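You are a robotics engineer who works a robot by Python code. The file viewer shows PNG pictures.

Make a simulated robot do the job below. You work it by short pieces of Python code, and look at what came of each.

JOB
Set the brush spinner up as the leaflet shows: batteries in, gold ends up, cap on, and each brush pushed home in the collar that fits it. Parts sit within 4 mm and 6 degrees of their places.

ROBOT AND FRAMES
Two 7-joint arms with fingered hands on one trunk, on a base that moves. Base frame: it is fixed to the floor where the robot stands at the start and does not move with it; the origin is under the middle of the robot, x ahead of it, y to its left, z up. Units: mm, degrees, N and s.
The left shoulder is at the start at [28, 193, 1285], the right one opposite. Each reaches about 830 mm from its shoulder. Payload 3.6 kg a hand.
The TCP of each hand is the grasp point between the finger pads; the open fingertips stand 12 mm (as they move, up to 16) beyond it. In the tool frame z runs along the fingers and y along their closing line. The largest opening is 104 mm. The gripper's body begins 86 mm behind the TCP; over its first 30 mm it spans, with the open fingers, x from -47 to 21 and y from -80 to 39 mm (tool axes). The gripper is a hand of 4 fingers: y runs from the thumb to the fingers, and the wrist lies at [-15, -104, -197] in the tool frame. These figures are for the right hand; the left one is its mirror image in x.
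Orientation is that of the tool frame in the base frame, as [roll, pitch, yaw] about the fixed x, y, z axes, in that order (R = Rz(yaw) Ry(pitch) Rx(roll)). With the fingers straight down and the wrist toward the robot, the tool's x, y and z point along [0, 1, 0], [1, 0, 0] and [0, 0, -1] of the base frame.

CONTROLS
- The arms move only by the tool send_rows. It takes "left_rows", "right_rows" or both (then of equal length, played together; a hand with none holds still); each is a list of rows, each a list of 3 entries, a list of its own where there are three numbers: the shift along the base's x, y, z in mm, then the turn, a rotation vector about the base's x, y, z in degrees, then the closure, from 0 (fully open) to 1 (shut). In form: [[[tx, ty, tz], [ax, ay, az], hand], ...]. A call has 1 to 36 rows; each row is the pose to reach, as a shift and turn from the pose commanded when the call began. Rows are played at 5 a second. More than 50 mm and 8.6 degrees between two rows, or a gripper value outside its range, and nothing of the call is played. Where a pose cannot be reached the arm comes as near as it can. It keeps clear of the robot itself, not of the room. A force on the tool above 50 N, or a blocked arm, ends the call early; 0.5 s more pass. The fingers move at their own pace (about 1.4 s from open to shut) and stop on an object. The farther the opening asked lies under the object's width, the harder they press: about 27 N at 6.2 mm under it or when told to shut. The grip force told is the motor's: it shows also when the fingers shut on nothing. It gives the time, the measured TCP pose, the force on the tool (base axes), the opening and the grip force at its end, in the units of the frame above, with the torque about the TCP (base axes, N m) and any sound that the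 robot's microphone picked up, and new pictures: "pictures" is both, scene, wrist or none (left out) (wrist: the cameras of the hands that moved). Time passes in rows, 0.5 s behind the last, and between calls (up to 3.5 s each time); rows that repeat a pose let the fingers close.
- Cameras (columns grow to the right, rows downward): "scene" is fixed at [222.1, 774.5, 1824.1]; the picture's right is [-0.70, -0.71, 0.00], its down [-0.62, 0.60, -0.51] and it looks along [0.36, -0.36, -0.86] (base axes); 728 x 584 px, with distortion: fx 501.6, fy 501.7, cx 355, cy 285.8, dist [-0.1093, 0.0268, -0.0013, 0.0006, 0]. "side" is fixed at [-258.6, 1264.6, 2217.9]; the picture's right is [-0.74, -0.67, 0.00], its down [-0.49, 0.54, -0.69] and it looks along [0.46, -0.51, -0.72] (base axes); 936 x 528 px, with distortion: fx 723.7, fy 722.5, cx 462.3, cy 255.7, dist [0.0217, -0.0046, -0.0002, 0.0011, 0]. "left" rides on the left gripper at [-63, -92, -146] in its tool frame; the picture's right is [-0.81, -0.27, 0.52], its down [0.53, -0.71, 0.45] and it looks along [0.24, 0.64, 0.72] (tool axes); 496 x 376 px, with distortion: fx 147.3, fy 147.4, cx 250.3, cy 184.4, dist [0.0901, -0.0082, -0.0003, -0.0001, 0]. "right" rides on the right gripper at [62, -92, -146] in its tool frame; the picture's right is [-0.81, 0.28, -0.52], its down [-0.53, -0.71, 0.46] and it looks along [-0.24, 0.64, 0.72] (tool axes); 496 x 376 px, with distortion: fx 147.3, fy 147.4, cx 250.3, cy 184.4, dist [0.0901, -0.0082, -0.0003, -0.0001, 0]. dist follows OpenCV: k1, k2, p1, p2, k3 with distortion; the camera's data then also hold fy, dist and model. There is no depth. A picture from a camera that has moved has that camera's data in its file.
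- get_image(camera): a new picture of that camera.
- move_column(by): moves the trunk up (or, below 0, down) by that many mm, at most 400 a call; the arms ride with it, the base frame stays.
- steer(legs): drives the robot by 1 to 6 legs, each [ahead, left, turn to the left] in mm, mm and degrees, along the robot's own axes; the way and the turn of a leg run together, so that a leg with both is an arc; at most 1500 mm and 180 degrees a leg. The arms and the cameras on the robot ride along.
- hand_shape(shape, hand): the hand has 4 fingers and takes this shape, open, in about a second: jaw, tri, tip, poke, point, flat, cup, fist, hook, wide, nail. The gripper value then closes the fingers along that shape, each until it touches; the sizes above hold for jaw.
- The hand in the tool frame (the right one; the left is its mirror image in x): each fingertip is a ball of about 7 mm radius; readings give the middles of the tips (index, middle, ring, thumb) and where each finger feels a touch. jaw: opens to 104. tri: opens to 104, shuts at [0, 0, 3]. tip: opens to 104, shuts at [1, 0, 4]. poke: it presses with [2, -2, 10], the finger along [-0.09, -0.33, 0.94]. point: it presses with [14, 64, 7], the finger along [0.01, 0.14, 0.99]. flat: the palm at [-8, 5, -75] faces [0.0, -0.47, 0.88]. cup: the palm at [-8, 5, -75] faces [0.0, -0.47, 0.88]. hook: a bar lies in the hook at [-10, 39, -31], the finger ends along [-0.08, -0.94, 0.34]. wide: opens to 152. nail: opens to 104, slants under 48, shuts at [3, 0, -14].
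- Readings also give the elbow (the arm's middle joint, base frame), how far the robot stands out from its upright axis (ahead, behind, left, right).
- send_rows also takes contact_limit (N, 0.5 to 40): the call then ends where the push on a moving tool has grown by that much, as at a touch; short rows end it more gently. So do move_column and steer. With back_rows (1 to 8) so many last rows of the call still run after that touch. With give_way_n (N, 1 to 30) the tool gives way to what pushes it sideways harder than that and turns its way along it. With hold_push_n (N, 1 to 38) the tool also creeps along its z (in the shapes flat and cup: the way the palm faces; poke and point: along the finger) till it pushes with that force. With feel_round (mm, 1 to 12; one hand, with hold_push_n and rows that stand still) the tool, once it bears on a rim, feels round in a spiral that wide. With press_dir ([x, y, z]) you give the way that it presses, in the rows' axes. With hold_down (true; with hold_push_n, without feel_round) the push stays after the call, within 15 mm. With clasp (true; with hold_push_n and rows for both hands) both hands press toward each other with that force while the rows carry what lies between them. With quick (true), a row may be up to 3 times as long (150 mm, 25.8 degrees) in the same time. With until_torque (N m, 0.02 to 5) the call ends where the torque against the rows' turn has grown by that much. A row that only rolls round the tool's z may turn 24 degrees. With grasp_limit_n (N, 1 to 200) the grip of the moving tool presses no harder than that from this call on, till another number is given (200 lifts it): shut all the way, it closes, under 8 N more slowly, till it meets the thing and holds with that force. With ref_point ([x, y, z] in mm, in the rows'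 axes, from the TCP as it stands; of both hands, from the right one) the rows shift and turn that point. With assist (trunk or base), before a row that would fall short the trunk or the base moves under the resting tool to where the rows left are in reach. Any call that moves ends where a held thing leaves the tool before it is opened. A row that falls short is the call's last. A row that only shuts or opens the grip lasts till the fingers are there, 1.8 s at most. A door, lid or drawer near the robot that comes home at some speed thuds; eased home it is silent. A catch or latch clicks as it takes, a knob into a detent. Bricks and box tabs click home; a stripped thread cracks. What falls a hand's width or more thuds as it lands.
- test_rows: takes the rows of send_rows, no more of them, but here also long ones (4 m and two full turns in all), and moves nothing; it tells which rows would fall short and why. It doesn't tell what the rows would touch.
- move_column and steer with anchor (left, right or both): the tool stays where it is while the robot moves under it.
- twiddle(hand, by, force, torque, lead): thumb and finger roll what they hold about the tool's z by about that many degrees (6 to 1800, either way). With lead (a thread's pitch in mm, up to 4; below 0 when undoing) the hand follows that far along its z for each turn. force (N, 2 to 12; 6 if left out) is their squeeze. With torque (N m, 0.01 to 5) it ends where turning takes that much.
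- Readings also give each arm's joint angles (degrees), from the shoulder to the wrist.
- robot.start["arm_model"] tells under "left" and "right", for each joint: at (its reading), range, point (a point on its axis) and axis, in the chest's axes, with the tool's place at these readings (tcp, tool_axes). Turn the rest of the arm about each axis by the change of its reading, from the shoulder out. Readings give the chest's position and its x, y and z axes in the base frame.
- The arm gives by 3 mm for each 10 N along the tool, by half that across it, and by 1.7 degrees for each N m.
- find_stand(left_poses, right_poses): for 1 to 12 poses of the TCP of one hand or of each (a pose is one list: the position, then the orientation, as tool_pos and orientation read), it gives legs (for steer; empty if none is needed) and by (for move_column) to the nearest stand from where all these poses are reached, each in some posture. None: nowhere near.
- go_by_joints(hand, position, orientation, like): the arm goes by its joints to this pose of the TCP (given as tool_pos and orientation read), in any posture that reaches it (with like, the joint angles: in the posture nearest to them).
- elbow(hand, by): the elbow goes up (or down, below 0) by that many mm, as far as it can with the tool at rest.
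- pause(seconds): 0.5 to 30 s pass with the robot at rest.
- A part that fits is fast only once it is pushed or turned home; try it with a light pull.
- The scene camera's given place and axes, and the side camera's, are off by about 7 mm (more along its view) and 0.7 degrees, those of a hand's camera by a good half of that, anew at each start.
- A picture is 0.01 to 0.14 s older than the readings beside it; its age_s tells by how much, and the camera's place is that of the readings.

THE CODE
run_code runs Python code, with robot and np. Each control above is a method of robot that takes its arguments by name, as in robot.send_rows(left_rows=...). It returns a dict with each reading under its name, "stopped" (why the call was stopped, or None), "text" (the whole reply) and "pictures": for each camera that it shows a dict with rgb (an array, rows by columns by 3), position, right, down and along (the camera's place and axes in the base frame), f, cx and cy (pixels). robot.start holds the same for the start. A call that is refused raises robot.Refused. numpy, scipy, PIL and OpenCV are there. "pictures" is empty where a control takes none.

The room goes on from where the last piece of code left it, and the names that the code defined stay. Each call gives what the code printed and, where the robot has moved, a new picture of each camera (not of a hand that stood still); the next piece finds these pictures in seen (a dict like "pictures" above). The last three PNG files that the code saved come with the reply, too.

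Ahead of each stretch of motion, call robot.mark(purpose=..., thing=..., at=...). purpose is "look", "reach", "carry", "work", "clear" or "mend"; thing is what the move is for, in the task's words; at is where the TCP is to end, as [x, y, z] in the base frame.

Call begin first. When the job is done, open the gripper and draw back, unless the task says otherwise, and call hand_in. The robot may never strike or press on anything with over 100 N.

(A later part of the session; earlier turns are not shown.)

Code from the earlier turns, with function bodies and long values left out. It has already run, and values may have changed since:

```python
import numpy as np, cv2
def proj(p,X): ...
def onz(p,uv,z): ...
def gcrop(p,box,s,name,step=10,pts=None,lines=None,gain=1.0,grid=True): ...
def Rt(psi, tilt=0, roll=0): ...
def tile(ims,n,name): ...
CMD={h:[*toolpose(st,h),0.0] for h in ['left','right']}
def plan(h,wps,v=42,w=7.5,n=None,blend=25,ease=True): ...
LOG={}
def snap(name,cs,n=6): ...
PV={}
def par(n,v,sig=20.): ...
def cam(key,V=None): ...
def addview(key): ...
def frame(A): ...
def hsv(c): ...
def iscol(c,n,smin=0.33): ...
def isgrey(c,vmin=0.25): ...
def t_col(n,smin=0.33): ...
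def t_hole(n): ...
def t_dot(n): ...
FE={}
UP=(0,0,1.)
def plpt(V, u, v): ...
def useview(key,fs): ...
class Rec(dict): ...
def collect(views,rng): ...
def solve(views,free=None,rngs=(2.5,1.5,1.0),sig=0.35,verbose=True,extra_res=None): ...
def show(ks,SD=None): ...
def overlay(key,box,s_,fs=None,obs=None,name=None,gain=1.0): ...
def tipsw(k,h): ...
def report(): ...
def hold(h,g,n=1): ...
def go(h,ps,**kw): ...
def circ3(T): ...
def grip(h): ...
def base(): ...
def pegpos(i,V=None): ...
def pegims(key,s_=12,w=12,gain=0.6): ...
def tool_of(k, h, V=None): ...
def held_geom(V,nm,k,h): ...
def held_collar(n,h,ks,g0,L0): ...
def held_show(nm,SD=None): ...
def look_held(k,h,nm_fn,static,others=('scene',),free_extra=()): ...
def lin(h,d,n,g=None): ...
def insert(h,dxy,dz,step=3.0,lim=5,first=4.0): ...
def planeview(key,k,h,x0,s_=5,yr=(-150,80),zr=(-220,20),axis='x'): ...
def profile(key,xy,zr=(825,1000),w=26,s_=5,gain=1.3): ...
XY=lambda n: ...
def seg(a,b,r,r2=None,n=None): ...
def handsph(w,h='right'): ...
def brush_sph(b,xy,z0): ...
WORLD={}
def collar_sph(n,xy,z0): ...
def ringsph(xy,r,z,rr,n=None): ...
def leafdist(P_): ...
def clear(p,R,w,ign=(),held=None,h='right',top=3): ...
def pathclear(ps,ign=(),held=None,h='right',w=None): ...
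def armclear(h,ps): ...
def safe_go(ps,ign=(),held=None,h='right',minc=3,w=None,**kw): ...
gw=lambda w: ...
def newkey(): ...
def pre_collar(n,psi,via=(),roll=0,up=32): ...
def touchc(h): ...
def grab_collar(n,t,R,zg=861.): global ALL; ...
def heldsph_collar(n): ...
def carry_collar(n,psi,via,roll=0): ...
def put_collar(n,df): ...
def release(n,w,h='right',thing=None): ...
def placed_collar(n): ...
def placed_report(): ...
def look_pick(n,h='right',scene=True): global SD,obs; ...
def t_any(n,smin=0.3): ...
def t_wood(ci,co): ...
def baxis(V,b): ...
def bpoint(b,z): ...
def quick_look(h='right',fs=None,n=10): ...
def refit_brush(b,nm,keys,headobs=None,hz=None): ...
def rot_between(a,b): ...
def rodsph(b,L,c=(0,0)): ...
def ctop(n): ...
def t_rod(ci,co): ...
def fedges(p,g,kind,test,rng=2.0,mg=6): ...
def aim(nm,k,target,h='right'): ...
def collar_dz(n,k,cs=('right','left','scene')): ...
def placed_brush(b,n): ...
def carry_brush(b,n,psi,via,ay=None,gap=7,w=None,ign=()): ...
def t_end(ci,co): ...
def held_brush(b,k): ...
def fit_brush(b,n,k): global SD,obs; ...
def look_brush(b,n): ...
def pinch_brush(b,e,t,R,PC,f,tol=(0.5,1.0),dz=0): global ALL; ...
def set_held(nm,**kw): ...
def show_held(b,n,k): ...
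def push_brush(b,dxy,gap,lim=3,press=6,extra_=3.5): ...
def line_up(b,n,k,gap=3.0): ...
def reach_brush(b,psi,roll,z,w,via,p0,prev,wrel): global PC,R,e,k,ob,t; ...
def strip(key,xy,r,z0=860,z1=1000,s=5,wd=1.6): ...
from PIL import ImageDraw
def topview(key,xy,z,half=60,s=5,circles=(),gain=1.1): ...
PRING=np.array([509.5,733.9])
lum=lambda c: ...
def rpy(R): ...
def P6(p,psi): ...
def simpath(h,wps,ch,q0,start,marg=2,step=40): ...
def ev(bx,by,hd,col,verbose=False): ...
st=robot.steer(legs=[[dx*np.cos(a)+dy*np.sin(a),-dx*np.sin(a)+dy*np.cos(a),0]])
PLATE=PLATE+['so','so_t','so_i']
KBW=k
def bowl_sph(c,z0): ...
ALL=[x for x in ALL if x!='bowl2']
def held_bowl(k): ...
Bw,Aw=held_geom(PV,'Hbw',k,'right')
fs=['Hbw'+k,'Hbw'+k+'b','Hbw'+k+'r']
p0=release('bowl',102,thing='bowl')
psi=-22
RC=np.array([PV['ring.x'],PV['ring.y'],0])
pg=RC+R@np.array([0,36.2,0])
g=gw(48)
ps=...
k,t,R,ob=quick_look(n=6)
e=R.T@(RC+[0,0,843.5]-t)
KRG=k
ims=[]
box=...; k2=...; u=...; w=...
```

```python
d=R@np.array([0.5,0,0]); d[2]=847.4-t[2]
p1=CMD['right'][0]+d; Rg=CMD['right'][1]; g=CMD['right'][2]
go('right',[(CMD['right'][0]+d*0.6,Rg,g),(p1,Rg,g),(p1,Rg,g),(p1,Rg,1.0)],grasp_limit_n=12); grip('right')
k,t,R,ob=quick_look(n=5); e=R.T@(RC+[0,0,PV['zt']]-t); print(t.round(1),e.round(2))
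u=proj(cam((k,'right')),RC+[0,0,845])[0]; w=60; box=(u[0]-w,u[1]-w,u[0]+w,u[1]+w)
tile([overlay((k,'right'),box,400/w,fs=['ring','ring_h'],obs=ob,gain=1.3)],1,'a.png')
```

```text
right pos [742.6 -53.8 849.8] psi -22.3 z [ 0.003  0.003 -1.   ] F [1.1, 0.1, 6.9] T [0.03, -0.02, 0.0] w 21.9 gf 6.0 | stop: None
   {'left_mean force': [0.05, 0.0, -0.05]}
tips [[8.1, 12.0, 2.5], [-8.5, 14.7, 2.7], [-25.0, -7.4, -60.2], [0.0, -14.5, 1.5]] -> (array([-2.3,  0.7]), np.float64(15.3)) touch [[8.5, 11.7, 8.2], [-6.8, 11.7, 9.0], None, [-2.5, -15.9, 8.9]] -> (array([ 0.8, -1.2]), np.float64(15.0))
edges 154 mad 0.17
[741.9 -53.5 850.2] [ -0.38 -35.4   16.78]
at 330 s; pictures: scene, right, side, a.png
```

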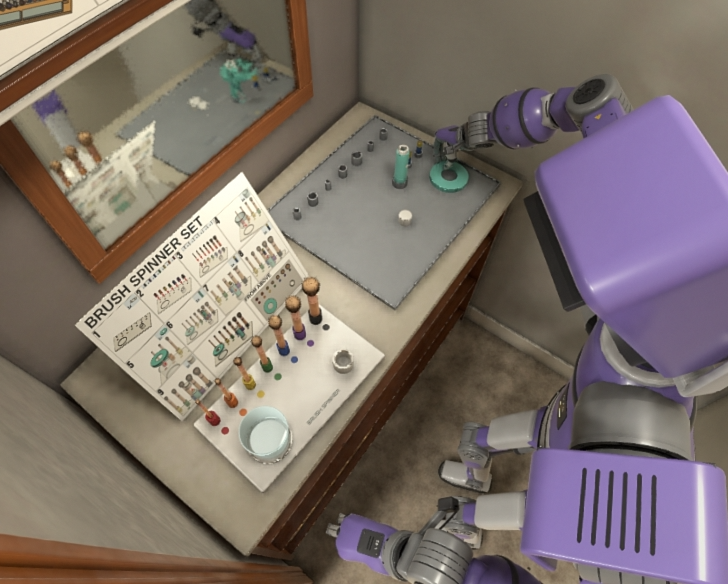

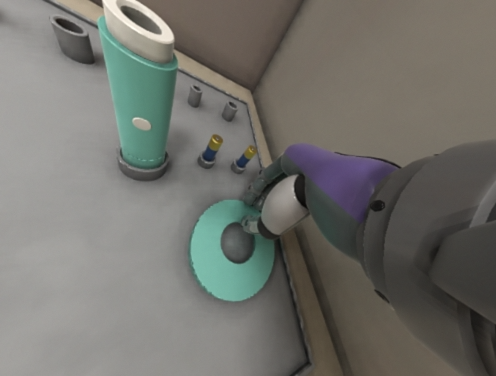

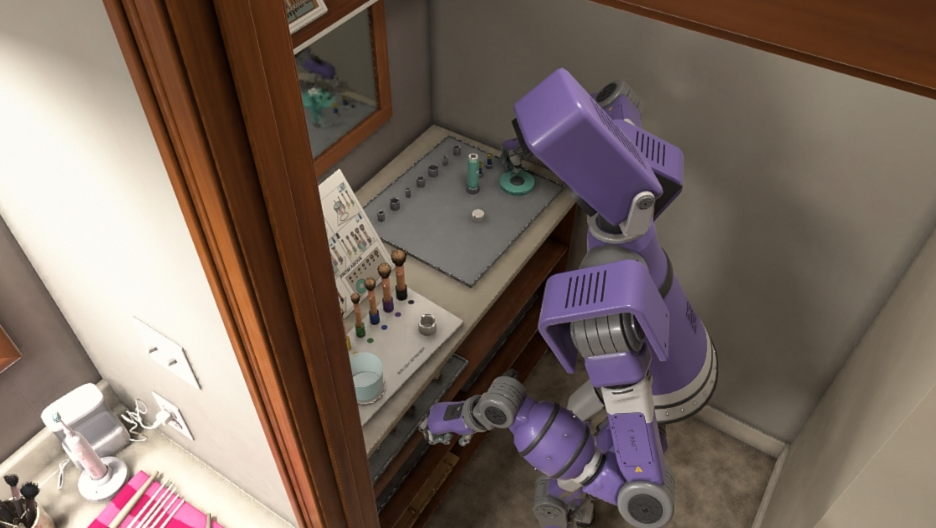

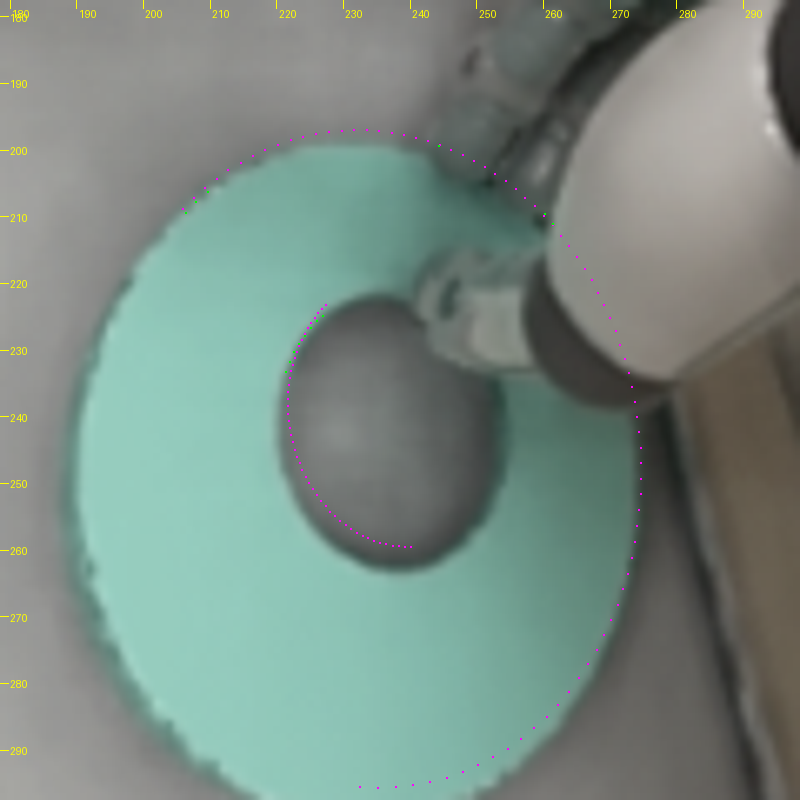

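```python
ALL=[x for x in ALL if x not in('ring','ring_h')]
k=newkey(); snap(k,['right','scene','side'],n=6); useview((k,'right'),ALL)
SD,ob=solve({(k,'right'):list(ALL)},free=lambda x:x.startswith(k+'.'),rngs=(2,1))
par('ring2.x',706.5,5);par('ring2.y',-39,5);par('ring2.dz',0,2)
FE['ring2']=dict(FE['ring'],fn=lambda V:((V['ring2.x'],V['ring2.y'],V['zt']+V['ring2.dz']),UP,V['ring.r'],0,V['ring.r'],V['ring.h']))
FE['ring2_h']=dict(FE['ring_h'],fn=lambda V:((V['ring2.x'],V['ring2.y'],V['zt']+V['ring2.dz']),UP,V['ring.ri'],0,V['ring.ri'],V['ring.h']))
SD,ob=solve({(k,c):['ring2','ring2_h'] for c in('right','scene','side')},free=lambda x:x.startswith('ring2.'),rngs=(3,2,1.2,1)); show(['ring2.x','ring2.y','ring2.dz'],SD)
t,R=tool_of(k,'right'); print(t.round(1))
print({kk:round(float(v),2) for kk,v in PV.items() if kk.startswith(('right.','left.','scene.','side.'))})
def tipdraw(key,F,t,R,box,s,gain=1.5,dz=0,fs=()):
    p=cam(key); box=[int(round(x)) for x in box]; im=overlay(key,box,s,fs=list(fs) or ['ring2'],obs=[],gain=gain).convert('RGB'); d=ImageDraw.Draw(im)
    for f_ in F:
        for dz_,col in ((0,(255,255,0)),(dz,(0,255,255))):
            X=t+R@np.array(f_)+[0,0,dz_]; v=X-p['position']; e1,e2,_=frame(v/np.linalg.norm(v))
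            for uv in proj(p,[X+7*(np.cos(a)*e1+np.sin(a)*e2) for a in np.arange(0,6.28,0.3)]):
                x_,y_=(uv[0]-box[0]+0.5)*s,(uv[1]-box[1]+0.5)*s; d.ellipse([x_-1.5,y_-1.5,x_+1.5,y_+1.5],fill=col)
    return im
ims=[]
for kk in (KRG,k):
    tt,RR=tool_of(kk,'right'); F=LOG[kk]['st']['right_fingertips']; F=[F[0],F[1],F[3]]
    for key,w in (((kk,'right'),32),((k2 if kk==KRG else k,'scene'),18),((k2 if kk==KRG else k,'side'),18)):
        u=proj(cam(key),tt)[0]; ims.append(tipdraw(key,F,tt,RR,(u[0]-w,u[1]-w,u[0]+w,u[1]+w),300/w,dz=4.5))
tile(ims,3,'a.png')
```

```text
edges 142 mad 0.16
edges 91 mad 0.12
ring2.x=705.76(0.12)  ring2.y=-38.87(0.20)  ring2.dz=-0.09(0.39)
[741.8 -53.6 850.1]
{'scene.0': -1.81, 'scene.1': -0.62, 'scene.2': 3.16, 'scene.3': -0.06, 'scene.4': -0.07, 'scene.5': 0.11, 'side.0': 4.36, 'side.1': -0.98, 'side.2': 3.56, 'side.3': 0.12, 'side.4': -0.09, 'side.5': -0.52, 'left.0': 0.6, 'left.1': -2.5, 'left.2': 7.73, 'left.3': 0.0, 'left.4': -0.02, 'left.5': 0.02, 'right.0': 0.19, 'right.1': 1.29, 'right.2': -8.09, 'right.3': 0.08, 'right.4': 0.25, 'right.5': 0.12}
at 330 s; pictures: a.png
```

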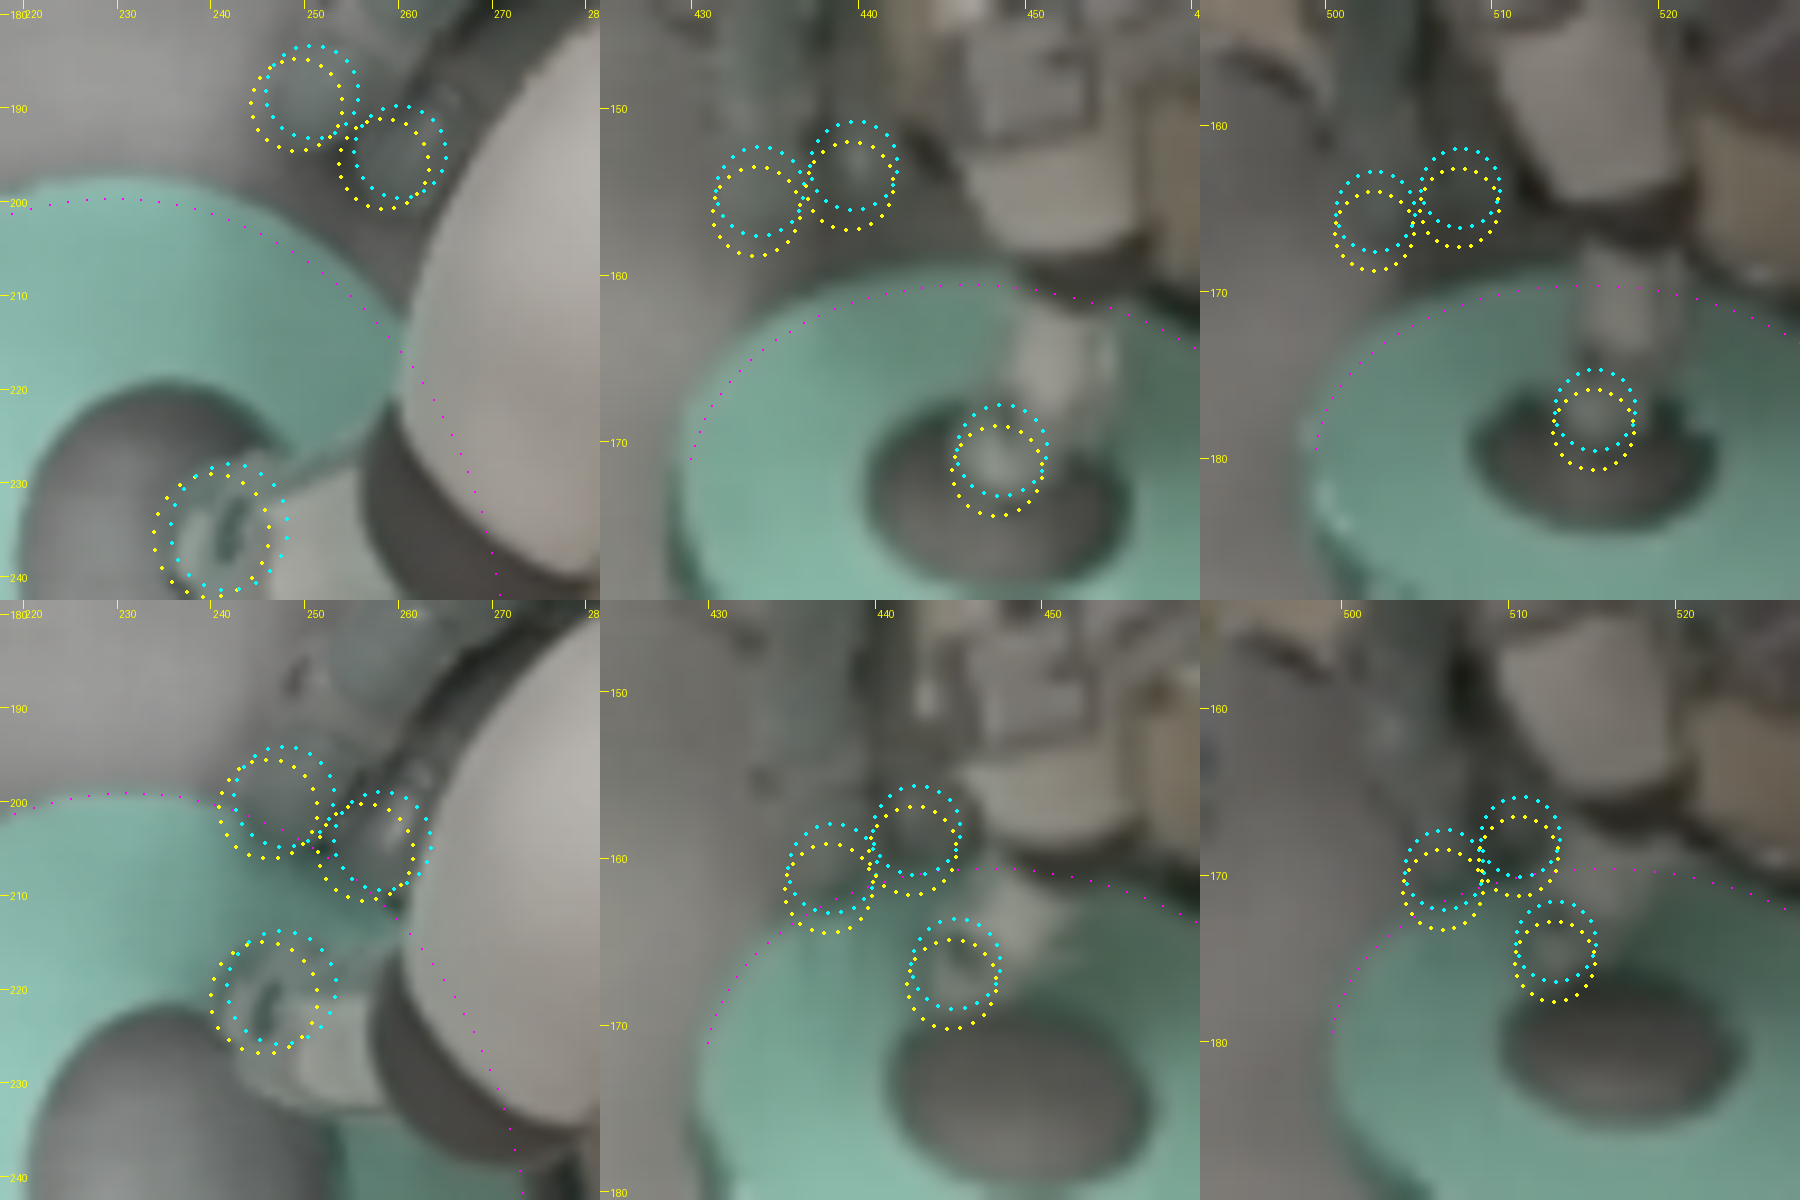

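```python
DZ=4.5
RC=np.array([PV['ring2.x'],PV['ring2.y'],0]); ALL=ALL+['ring2','ring2_h']
Rg=CMD['right'][1]; pg=RC+R@np.array([0,35.6,0]); pg[2]=0
off=np.array([0.6,-0.3,0])   # reading minus camera here
pg=pg+off; g=gw(49)
robot.mark(purpose='mend',thing='splash ring',at=[float(pg[0]),float(pg[1]),843.0])
p0=CMD['right'][0]; up=np.r_[p0[:2],853]; ab=np.r_[pg[:2],853]
go('right',[(up,Rg,gw(28)),((up+ab)/2,Rg,g),(ab,Rg,g),(np.r_[pg[:2],848.5],Rg,g),(np.r_[pg[:2],845],Rg,g),(np.r_[pg[:2],843],Rg,g)])
print(st['right_fingertips'],st.get('right_touch'))
ALL=[x for x in ALL if not x.startswith('ring2')]
k,t,R,ob=quick_look(n=5)
SD,ob=solve({(k,'right'):['ring2','ring2_h']},free=lambda x:x in('ring2.x','ring2.y'),rngs=(3,2,1.2,1)); show(['ring2.x','ring2.y'],SD)
RC=np.array([PV['ring2.x'],PV['ring2.y'],0]); e=R.T@(RC+[0,0,PV['zt']+PV['ring.h']-DZ]-t); print(t.round(1),'ring top centre in tool',e.round(2))
```

```text
right pos [738.6 -52.9 842.9] psi -22.2 z [-0.     0.004 -1.   ] F [0.8, -0.4, -0.3] T [0.0, -0.01, 0.01] w 49.4 gf 0.1 | stop: None
[[8.0, 32.1, 4.0], [-9.4, 31.9, 3.3], [-25.7, -6.2, -56.5], [-0.5, -32.6, 3.6]] None
edges 139 mad 0.17
edges 63 mad 0.11
ring2.x=705.65(0.13)  ring2.y=-39.15(0.15)
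[737.9 -52.  843. ] ring top centre in tool [ -0.17 -34.67   1.14]
at 332 s; pictures: scene, right, side
```

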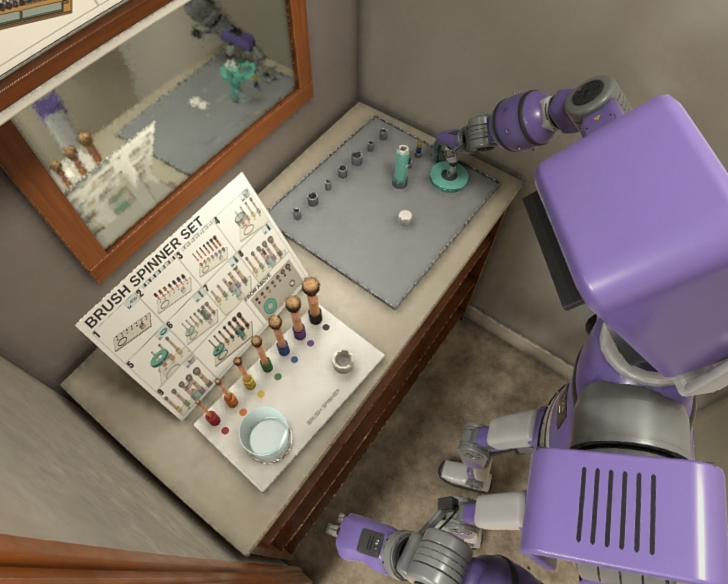

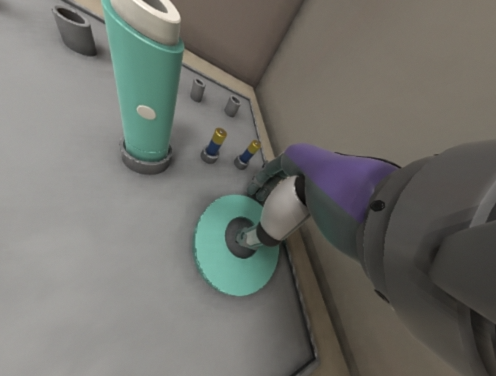

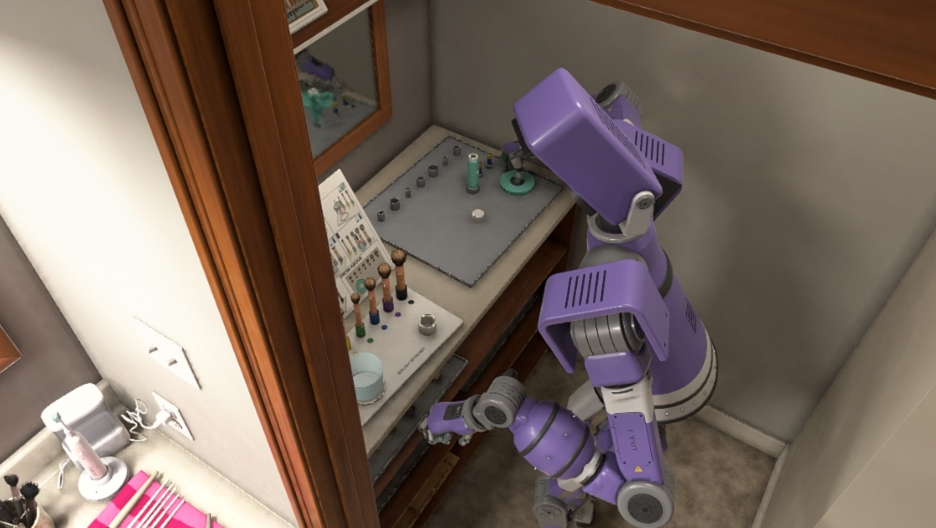

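```python
robot.mark(purpose='reach',thing='splash ring',at=[float(x) for x in CMD['right'][0]-[0,0,1]])
p1=CMD['right'][0]-[0,0,1.0]
go('right',[(p1,Rg,g),(p1,Rg,1.0)],grasp_limit_n=12); grip('right')
k,t,R,ob=quick_look(n=5)
SD,ob=solve({(k,'right'):['ring2','ring2_h']},free=lambda x:x in('ring2.x','ring2.y'),rngs=(3,2,1.2,1)); show(['ring2.x','ring2.y'],SD)
RC=np.array([PV['ring2.x'],PV['ring2.y'],0]); eR=R.T@(RC+[0,0,PV['zt']]-t); print(t.round(1),'ring base centre in tool',eR.round(2))
u=proj(cam((k,'right')),RC+[0,0,845])[0]; w=60; box=(u[0]-w,u[1]-w,u[0]+w,u[1]+w)
tile([overlay((k,'right'),box,400/w,fs=['ring2','ring2_h'],obs=ob,gain=1.3)],1,'a.png')
```

```text
right pos [738.5 -52.5 841.4] psi -22.2 z [ 0.001  0.003 -1.   ] F [1.1, 0.1, -0.1] T [-0.01, 0.0, 0.0] w 21.8 gf 12.1 | stop: None
tips [[9.1, 16.8, 4.6], [-8.8, 16.7, 3.8], [-24.8, -6.7, -60.3], [0.1, -19.8, 3.0]] -> (array([ 0.2, -0.4]), np.float64(19.4)) touch [[9.2, 12.4, 4.4], [-7.2, 13.1, 4.0], None, [0.7, -14.8, 3.4]] -> (array([0.5, 0.2]), np.float64(15.0))
edges 148 mad 0.15
edges 63 mad 0.14
ring2.x=703.10(0.13)  ring2.y=-37.38(0.15)
[738.3 -52.1 842.2] ring base centre in tool [  0.38 -38.13   8.99]
at 334 s; pictures: scene, right, side, a.png
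```

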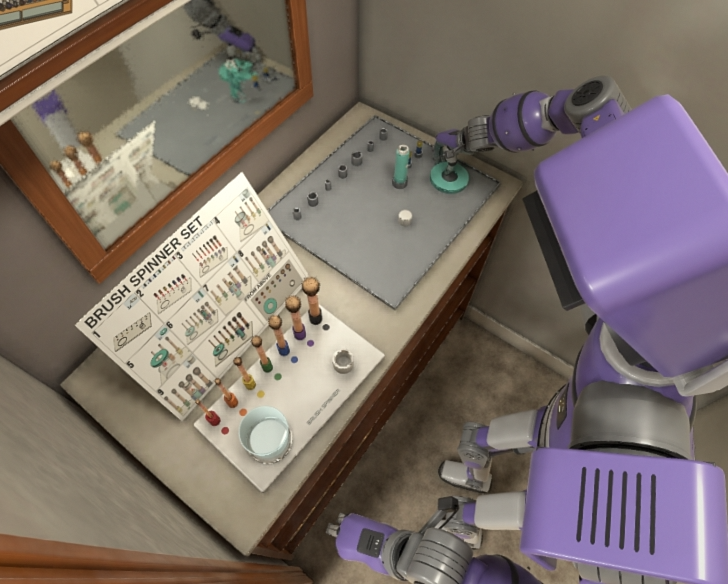

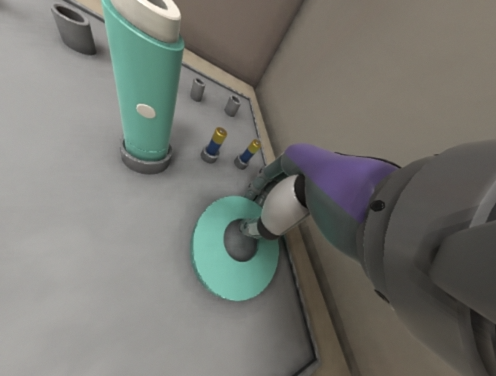

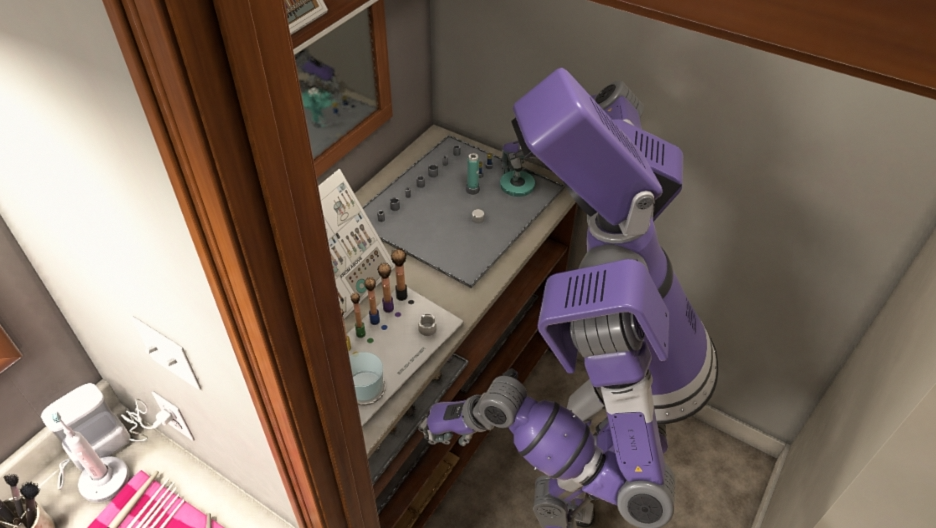

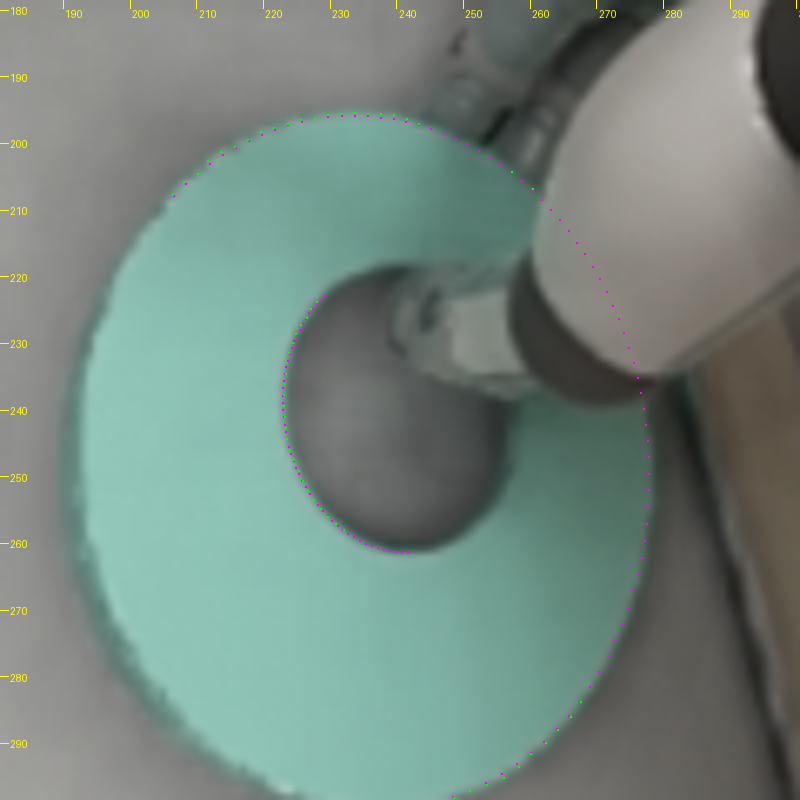

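```python
kb=newkey(); snap(kb,['scene','side','left'],n=8); addview((kb,'left'))
solve({(kb,'left'):PLATE},free=lambda x:x.startswith(kb+'.'),rngs=(2,1),verbose=False)
par('pb.x',PRING[0],3);par('pb.y',PRING[1],3)
tb=lambda ci,co:(ci[:,1]-ci[:,0]>co[:,1]-co[:,0]+5)&isgrey(co)
FE['pb']=dict(fn=lambda V:((V['pb.x'],V['pb.y'],V['zp']),UP,39,4,V['bowl.r'],V['bowl.h']),kind='st',test=tb)
SD,ob=solve({(kb,c):['pb'] for c in('scene','side','left')},free=lambda x:x.startswith('pb.'),rngs=(2,1.5,1)); show(['pb.x','pb.y'],SD)
FE['pb_r']=dict(FE['pb'],kind='c')
ims=[]
for c,w in(('scene',36),('side',30),('left',32)):
    u=proj(cam((kb,c)),np.r_[PRING,870])[0]; ims.append(overlay((kb,c),(u[0]-w,u[1]-w,u[0]+w,u[1]+w),300/w,fs=['pb','pb_r','pring'],obs=ob,gain=1.1))
tile(ims,3,'b.png')
WORLD.pop('ring',None)
hs=np.array([[eR[0]+r*np.cos(a),eR[1]+r*np.sin(a),eR[2]-6.6,6.6] for a in np.arange(0,6.28,0.25) for r in(43.5,28)])
ZRIM=PV['zp']+PV['bowl.h']; PB=np.array([PV['pb.x'],PV['pb.y'],ZRIM])
p0=CMD['right'][0]; Rg=Rt(40); tgt=PB+[0,0,9]-Rg@eR
robot.mark(purpose='carry',thing='splash ring',at=[float(x) for x in tgt-[0,0,18]])
ps=plan('right',[(p0+[-3,3,70],None,1),((690,90,950),Rt(-12),1),((575,380,955),Rt(8),1),((535,540,955),Rt(24),1),(tgt+[-2,-15,26],Rg,1),(tgt,Rg,1)],v=38,blend=24); print(len(ps))
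safe_go(ps,held=hs,w=24); grip('right')
def look_plate(cs=('right','left','scene'),n=6):
    k=newkey(); snap(k,list(cs),n=n); useview((k,'right'),PLATE); addview((k,'left'))
    solve({(k,c):PLATE for c in cs if c in('right','left')},free=lambda x:x.startswith(k+'.'),rngs=(2,1))
    return k
k=look_plate(('right','left','scene','side'))
par('Hrg.gx',eR[0],1.5);par('Hrg.gy',eR[1],1.0);par('Hrg.L',eR[2]-3.3,2);par('Hrg.ax',0,3);par('Hrg.ay',0,3)
def held_ring(k):
    g=lambda V:held_geom(V,'Hrg',k,'right')
    FE['Hrg'+k]=dict(fn=lambda V:(*g(V),V['ring.r'],0,V['ring.r'],V['ring.h']),kind='tb',test=t_col('teal',0.2))
    FE['Hrg'+k+'h']=dict(fn=lambda V:(*g(V),V['ring.ri'],0,V['ring.ri'],V['ring.h']),kind='n',test=lambda ci,co:iscol(co,'teal',0.2)&~iscol(ci,'teal',0.2))
    return ['Hrg'+k,'Hrg'+k+'h']
fs=held_ring(k)
SD,ob=solve({(k,c):fs for c in('right','left','scene','side')},free=lambda x:x.startswith('Hrg.'),rngs=(3,2,1.2,1)); held_show('Hrg',SD)
Bw,Aw=held_geom(PV,'Hrg',k,'right'); print('base',Bw.round(1),Aw.round(3),'diff',(PB-Bw).round(1))
ims=[]
for c,w in(('right',60),('left',36),('scene',36)):
    u=proj(cam((k,c)),Bw-Aw*5)[0]; ims.append(overlay((k,c),(u[0]-w,u[1]-w,u[0]+w,u[1]+w),300/w,fs=fs+['pb'],obs=ob,gain=1.1))
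tile(ims,3,'a.png')
```

```text
edges 125 mad 0.21
pb.x=511.13(0.37)  pb.y=733.51(0.20)
27
clearance [(-1.6, 0, 'index', 'table'), (8.6, 26, 'held', 'p_bowl'), (20.2, 17, 'middle', 'p_b5'), (24.6, 5, 'index', 'sp')]
arm (83, 0, 'wall') ikerr 0.0 q [ 72.  -0. -72.  70.  23. -72.  58.]
Traceback (most recent call last):
  File "code120", line 18, in <module>
    safe_go(ps,held=hs,w=24); grip('right')
    ~~~~~~~^^^^^^^^^^^^^^^^^
  File "code36", line 16, in safe_go
    if c<minc or a<25 or not ok: raise RuntimeError('not moved: check failed')
                                 ^^^^^^^^^^^^^^^^^^^^^^^^^^^^^^^^^^^^^^^^^^^^^
RuntimeError: not moved: check failed
at 334 s; pictures: scene, side, b.png
```

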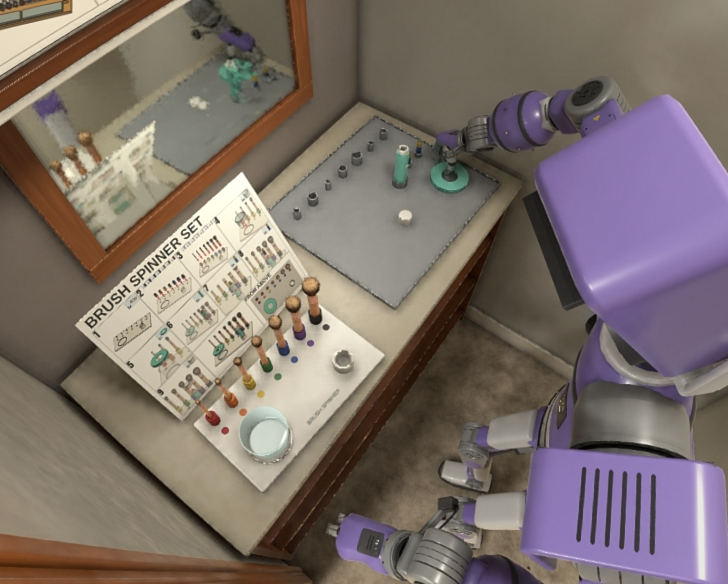

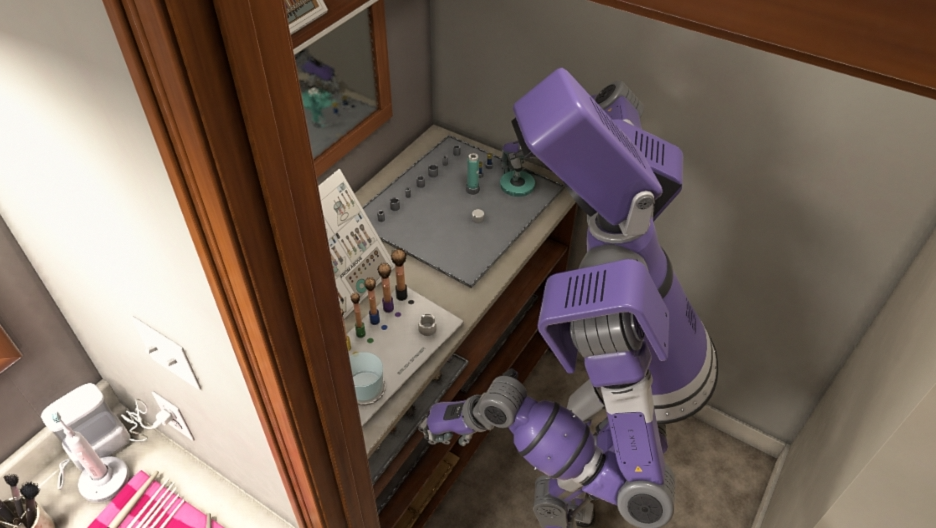

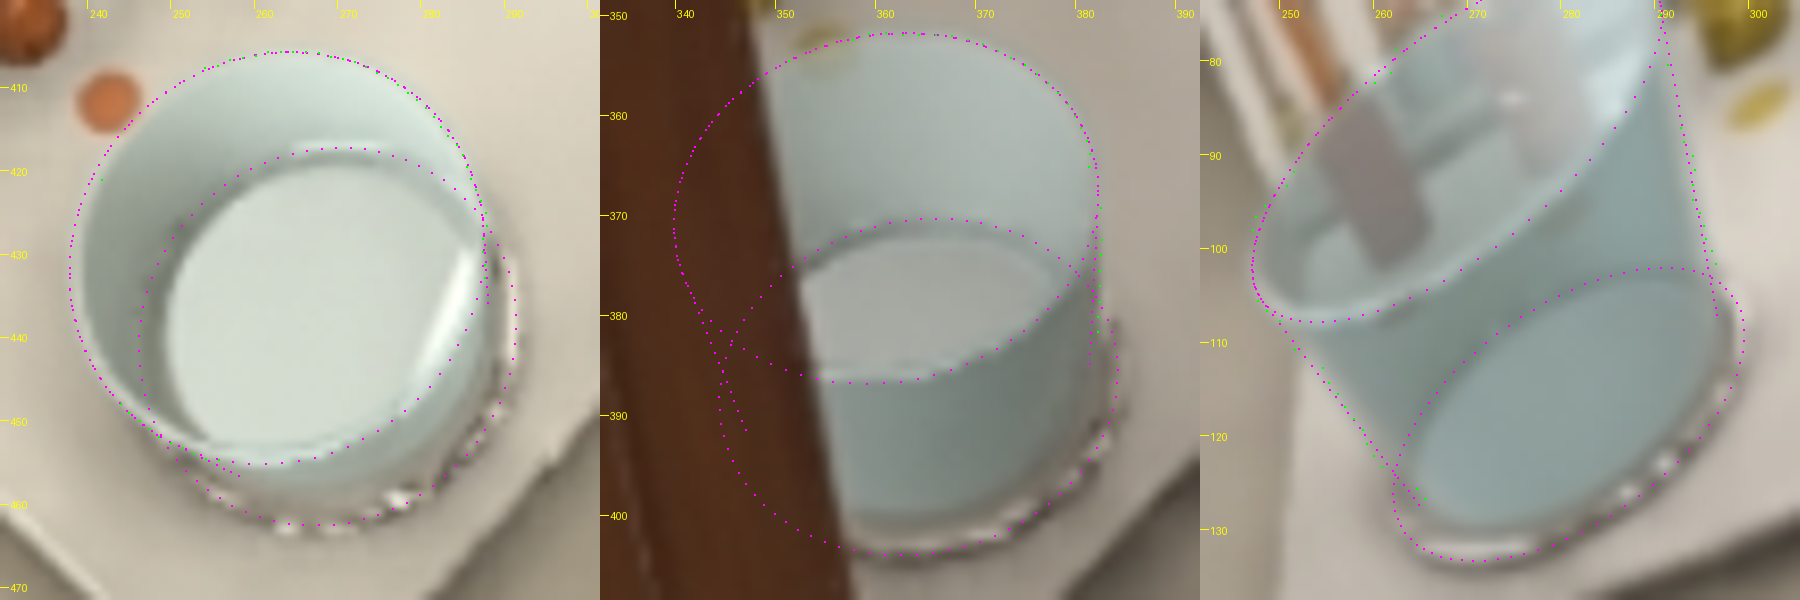

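```python
safe_go(ps,held=hs,w=24,minc=-2); grip('right')
def look_plate(cs=('right','left','scene'),n=6):
    k=newkey(); snap(k,list(cs),n=n); useview((k,'right'),PLATE); addview((k,'left'))
    solve({(k,c):PLATE for c in cs if c in('right','left')},free=lambda x:x.startswith(k+'.'),rngs=(2,1))
    return k
k=look_plate(('right','left','scene','side'))
par('Hrg.gx',eR[0],1.5);par('Hrg.gy',eR[1],1.0);par('Hrg.L',eR[2]-3.3,2);par('Hrg.ax',0,3);par('Hrg.ay',0,3)
def held_ring(k):
    g=lambda V:held_geom(V,'Hrg',k,'right')
    FE['Hrg'+k]=dict(fn=lambda V:(*g(V),V['ring.r'],0,V['ring.r'],V['ring.h']),kind='tb',test=t_col('teal',0.2))
    FE['Hrg'+k+'h']=dict(fn=lambda V:(*g(V),V['ring.ri'],0,V['ring.ri'],V['ring.h']),kind='n',test=lambda ci,co:iscol(co,'teal',0.2)&~iscol(ci,'teal',0.2))
    return ['Hrg'+k,'Hrg'+k+'h']
fs=held_ring(k)
SD,ob=solve({(k,c):fs for c in('right','left','scene','side')},free=lambda x:x.startswith('Hrg.'),rngs=(3,2,1.2,1)); held_show('Hrg',SD)
Bw,Aw=held_geom(PV,'Hrg',k,'right'); print('base',Bw.round(1),Aw.round(3),'diff',(PB-Bw).round(1))
ims=[]
for c,w in(('right',60),('left',36),('scene',36)):
    u=proj(cam((k,c)),Bw-Aw*5)[0]; ims.append(overlay((k,c),(u[0]-w,u[1]-w,u[0]+w,u[1]+w),300/w,fs=fs+['pb'],obs=ob,gain=1.1))
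tile(ims,3,'a.png')
```

```text
clearance [(-1.6, 0, 'index', 'table'), (8.6, 26, 'held', 'p_bowl'), (20.2, 17, 'middle', 'p_b5'), (24.6, 5, 'index', 'sp')]
arm (83, 0, 'wall') ikerr 0.0 q [ 72.  -0. -72.  70.  23. -72.  58.]
right pos [540.5 757.5 923.1] psi 39.7 z [-0.006  0.004 -1.   ] F [0.4, 0.1, 0.5] T [-0.02, 0.01, -0.02] w 21.5 gf 12.5 | stop: None
tips [[9.2, 16.0, 3.5], [-8.8, 16.7, 3.8], [-25.6, -3.8, -66.2], [0.1, -19.8, 3.0]] -> (array([-0.5, -0.6]), np.float64(19.2)) touch [[9.1, 12.2, 4.4], [-8.0, 12.6, 4.3], None, [-0.4, -14.8, 3.1]] -> (array([0.3, 0.1]), np.float64(15.0))
edges 561 mad 0.16
edges 278 mad 0.24
Hrg.gx=-0.36(0.14)  Hrg.gy=-38.22(0.12)  Hrg.L=6.72(0.21)  Hrg.ax=-0.73(0.32)  Hrg.ay=-1.11(0.39)
bottom in tool [ -0.27 -38.09  10.02]
base [510.4 732.7 912.6] [-0.001 -0.025  1.   ] diff [ 0.7  0.8 -6.9]
at 340 s; pictures: scene, right, side, a.png
```

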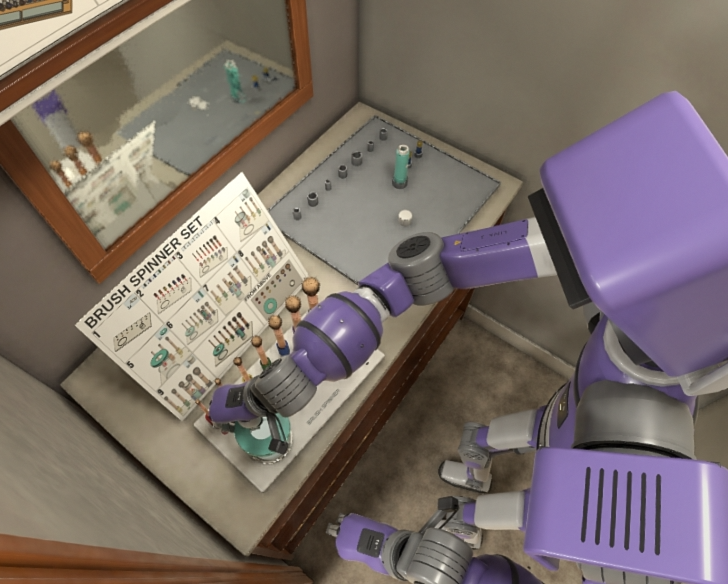

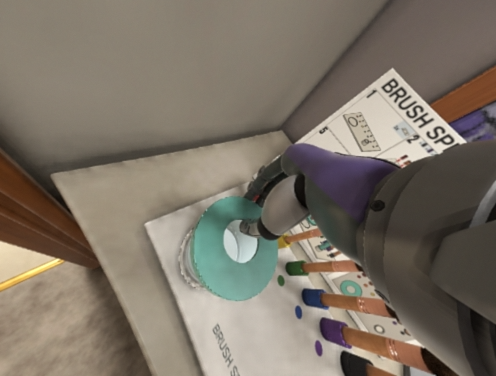

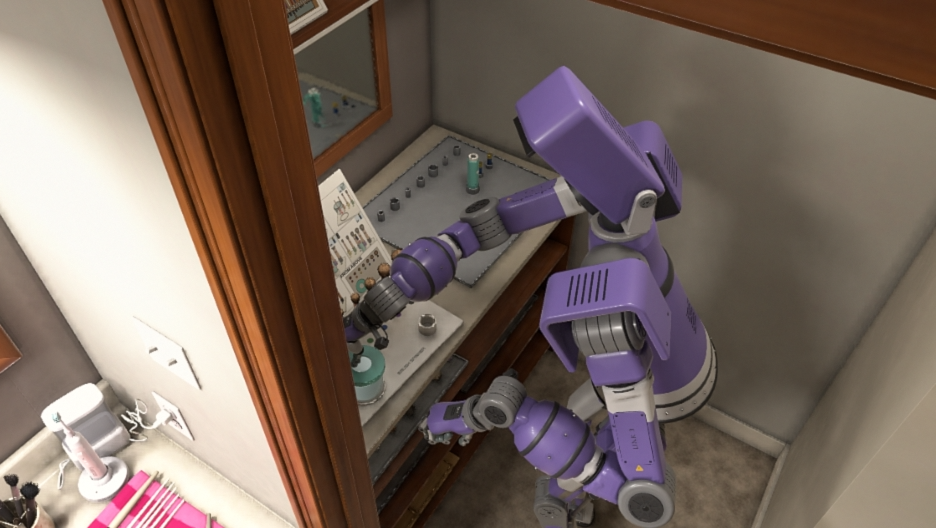

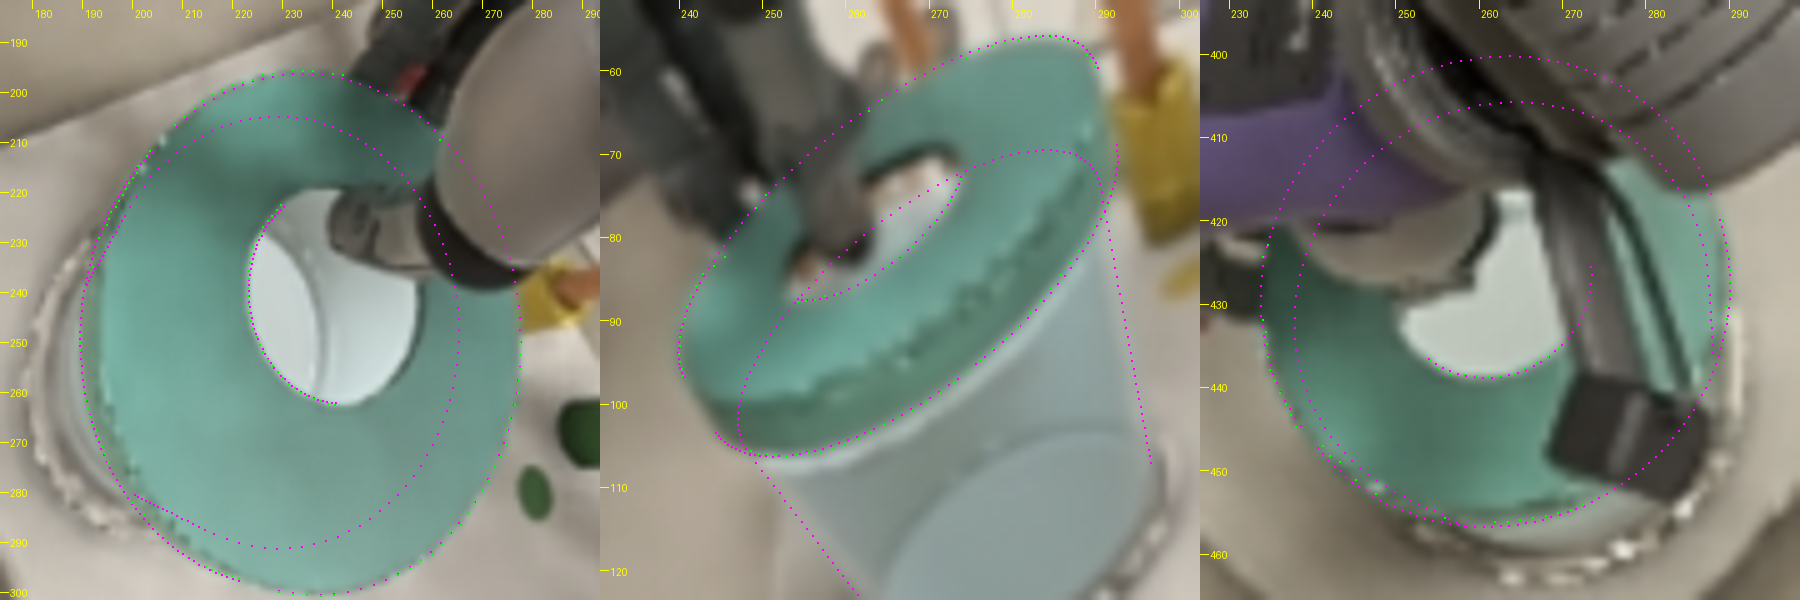

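```python
PB[0]=510.7
p1,R1=aim('Hrg',k,PB+[0,0,4]); print(p1-CMD['right'][0])
z0=st['right_tool_pos'][2]
ps=[(p1,R1,1.0)]+[(p1+[0,0,-2.0*(i+1)],R1,1.0) for i in range(9)]
go('right',ps,contact_limit=3); print('went',z0-st['right_tool_pos'][2],st.get('heard')); grip('right')
k=look_plate(('right','left','scene','side')); fs=held_ring(k)
Bw,Aw=held_geom(PV,'Hrg',k,'right'); print('pred base',Bw.round(1),Aw.round(3),'diff',(PB-Bw).round(1))
SD,ob=solve({(k,c):fs for c in('right','left','scene','side')},free=lambda x:x.startswith('Hrg.'),rngs=(3,2,1.2,1)); held_show('Hrg',SD)
Bw,Aw=held_geom(PV,'Hrg',k,'right'); print('base',Bw.round(1),Aw.round(3),'diff',(PB-Bw).round(1))
ims=[]
for c,w in(('right',60),('left',36),('side',30)):
    u=proj(cam((k,c)),Bw-Aw*5)[0]; ims.append(overlay((k,c),(u[0]-w,u[1]-w,u[0]+w,u[1]+w),300/w,fs=fs+['pb'],obs=ob,gain=1.1))
tile(ims,3,'a.png')
```

```text
[ 0.27924803  1.03413372 -3.59092456]
right pos [540.4 759.5 905.5] psi 39.6 z [-0.004 -0.019 -1.   ] F [-0.5, 0.5, 0.5] T [0.03, -0.02, 0.0] w 20.6 gf 11.8 | stop: stopped in row 10 (right hand): the force on the tool changed by as much as was asked; the commanded pose now lies on the row's line, as far along as the tool got
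   {'stopped in row 10 (right hand)': "the force on the tool changed by as much as was asked; the commanded pose now lies on the row's line, as far along as the tool got"}
went 17.600000000000023 None
tips [[8.0, 16.2, 4.7], [-8.4, 17.0, 3.6], [-25.6, -3.8, -66.2], [0.1, -19.8, 3.0]] -> (array([-1. , -0.7]), np.float64(19.2)) touch [[8.2, 11.8, 3.9], [-6.4, 12.6, 3.8], None, [0.8, -13.7, 2.8]] -> (array([0.2, 0.3]), np.float64(14.0))
edges 595 mad 0.18
pred base [510.9 734.2 896. ] [-0.003 -0.     1.   ] diff [-0.2 -0.7  9.6]
edges 263 mad 0.13
Hrg.gx=0.19(0.14)  Hrg.gy=-38.34(0.12)  Hrg.L=4.99(0.22)  Hrg.ax=-0.42(0.32)  Hrg.ay=0.17(0.38)
bottom in tool [  0.22 -38.36   8.29]
base [510.4 734.4 897.8] [0.011 0.018 1.   ] diff [ 0.3 -0.9  7.8]
at 342 s; pictures: scene, right, side, a.png
```

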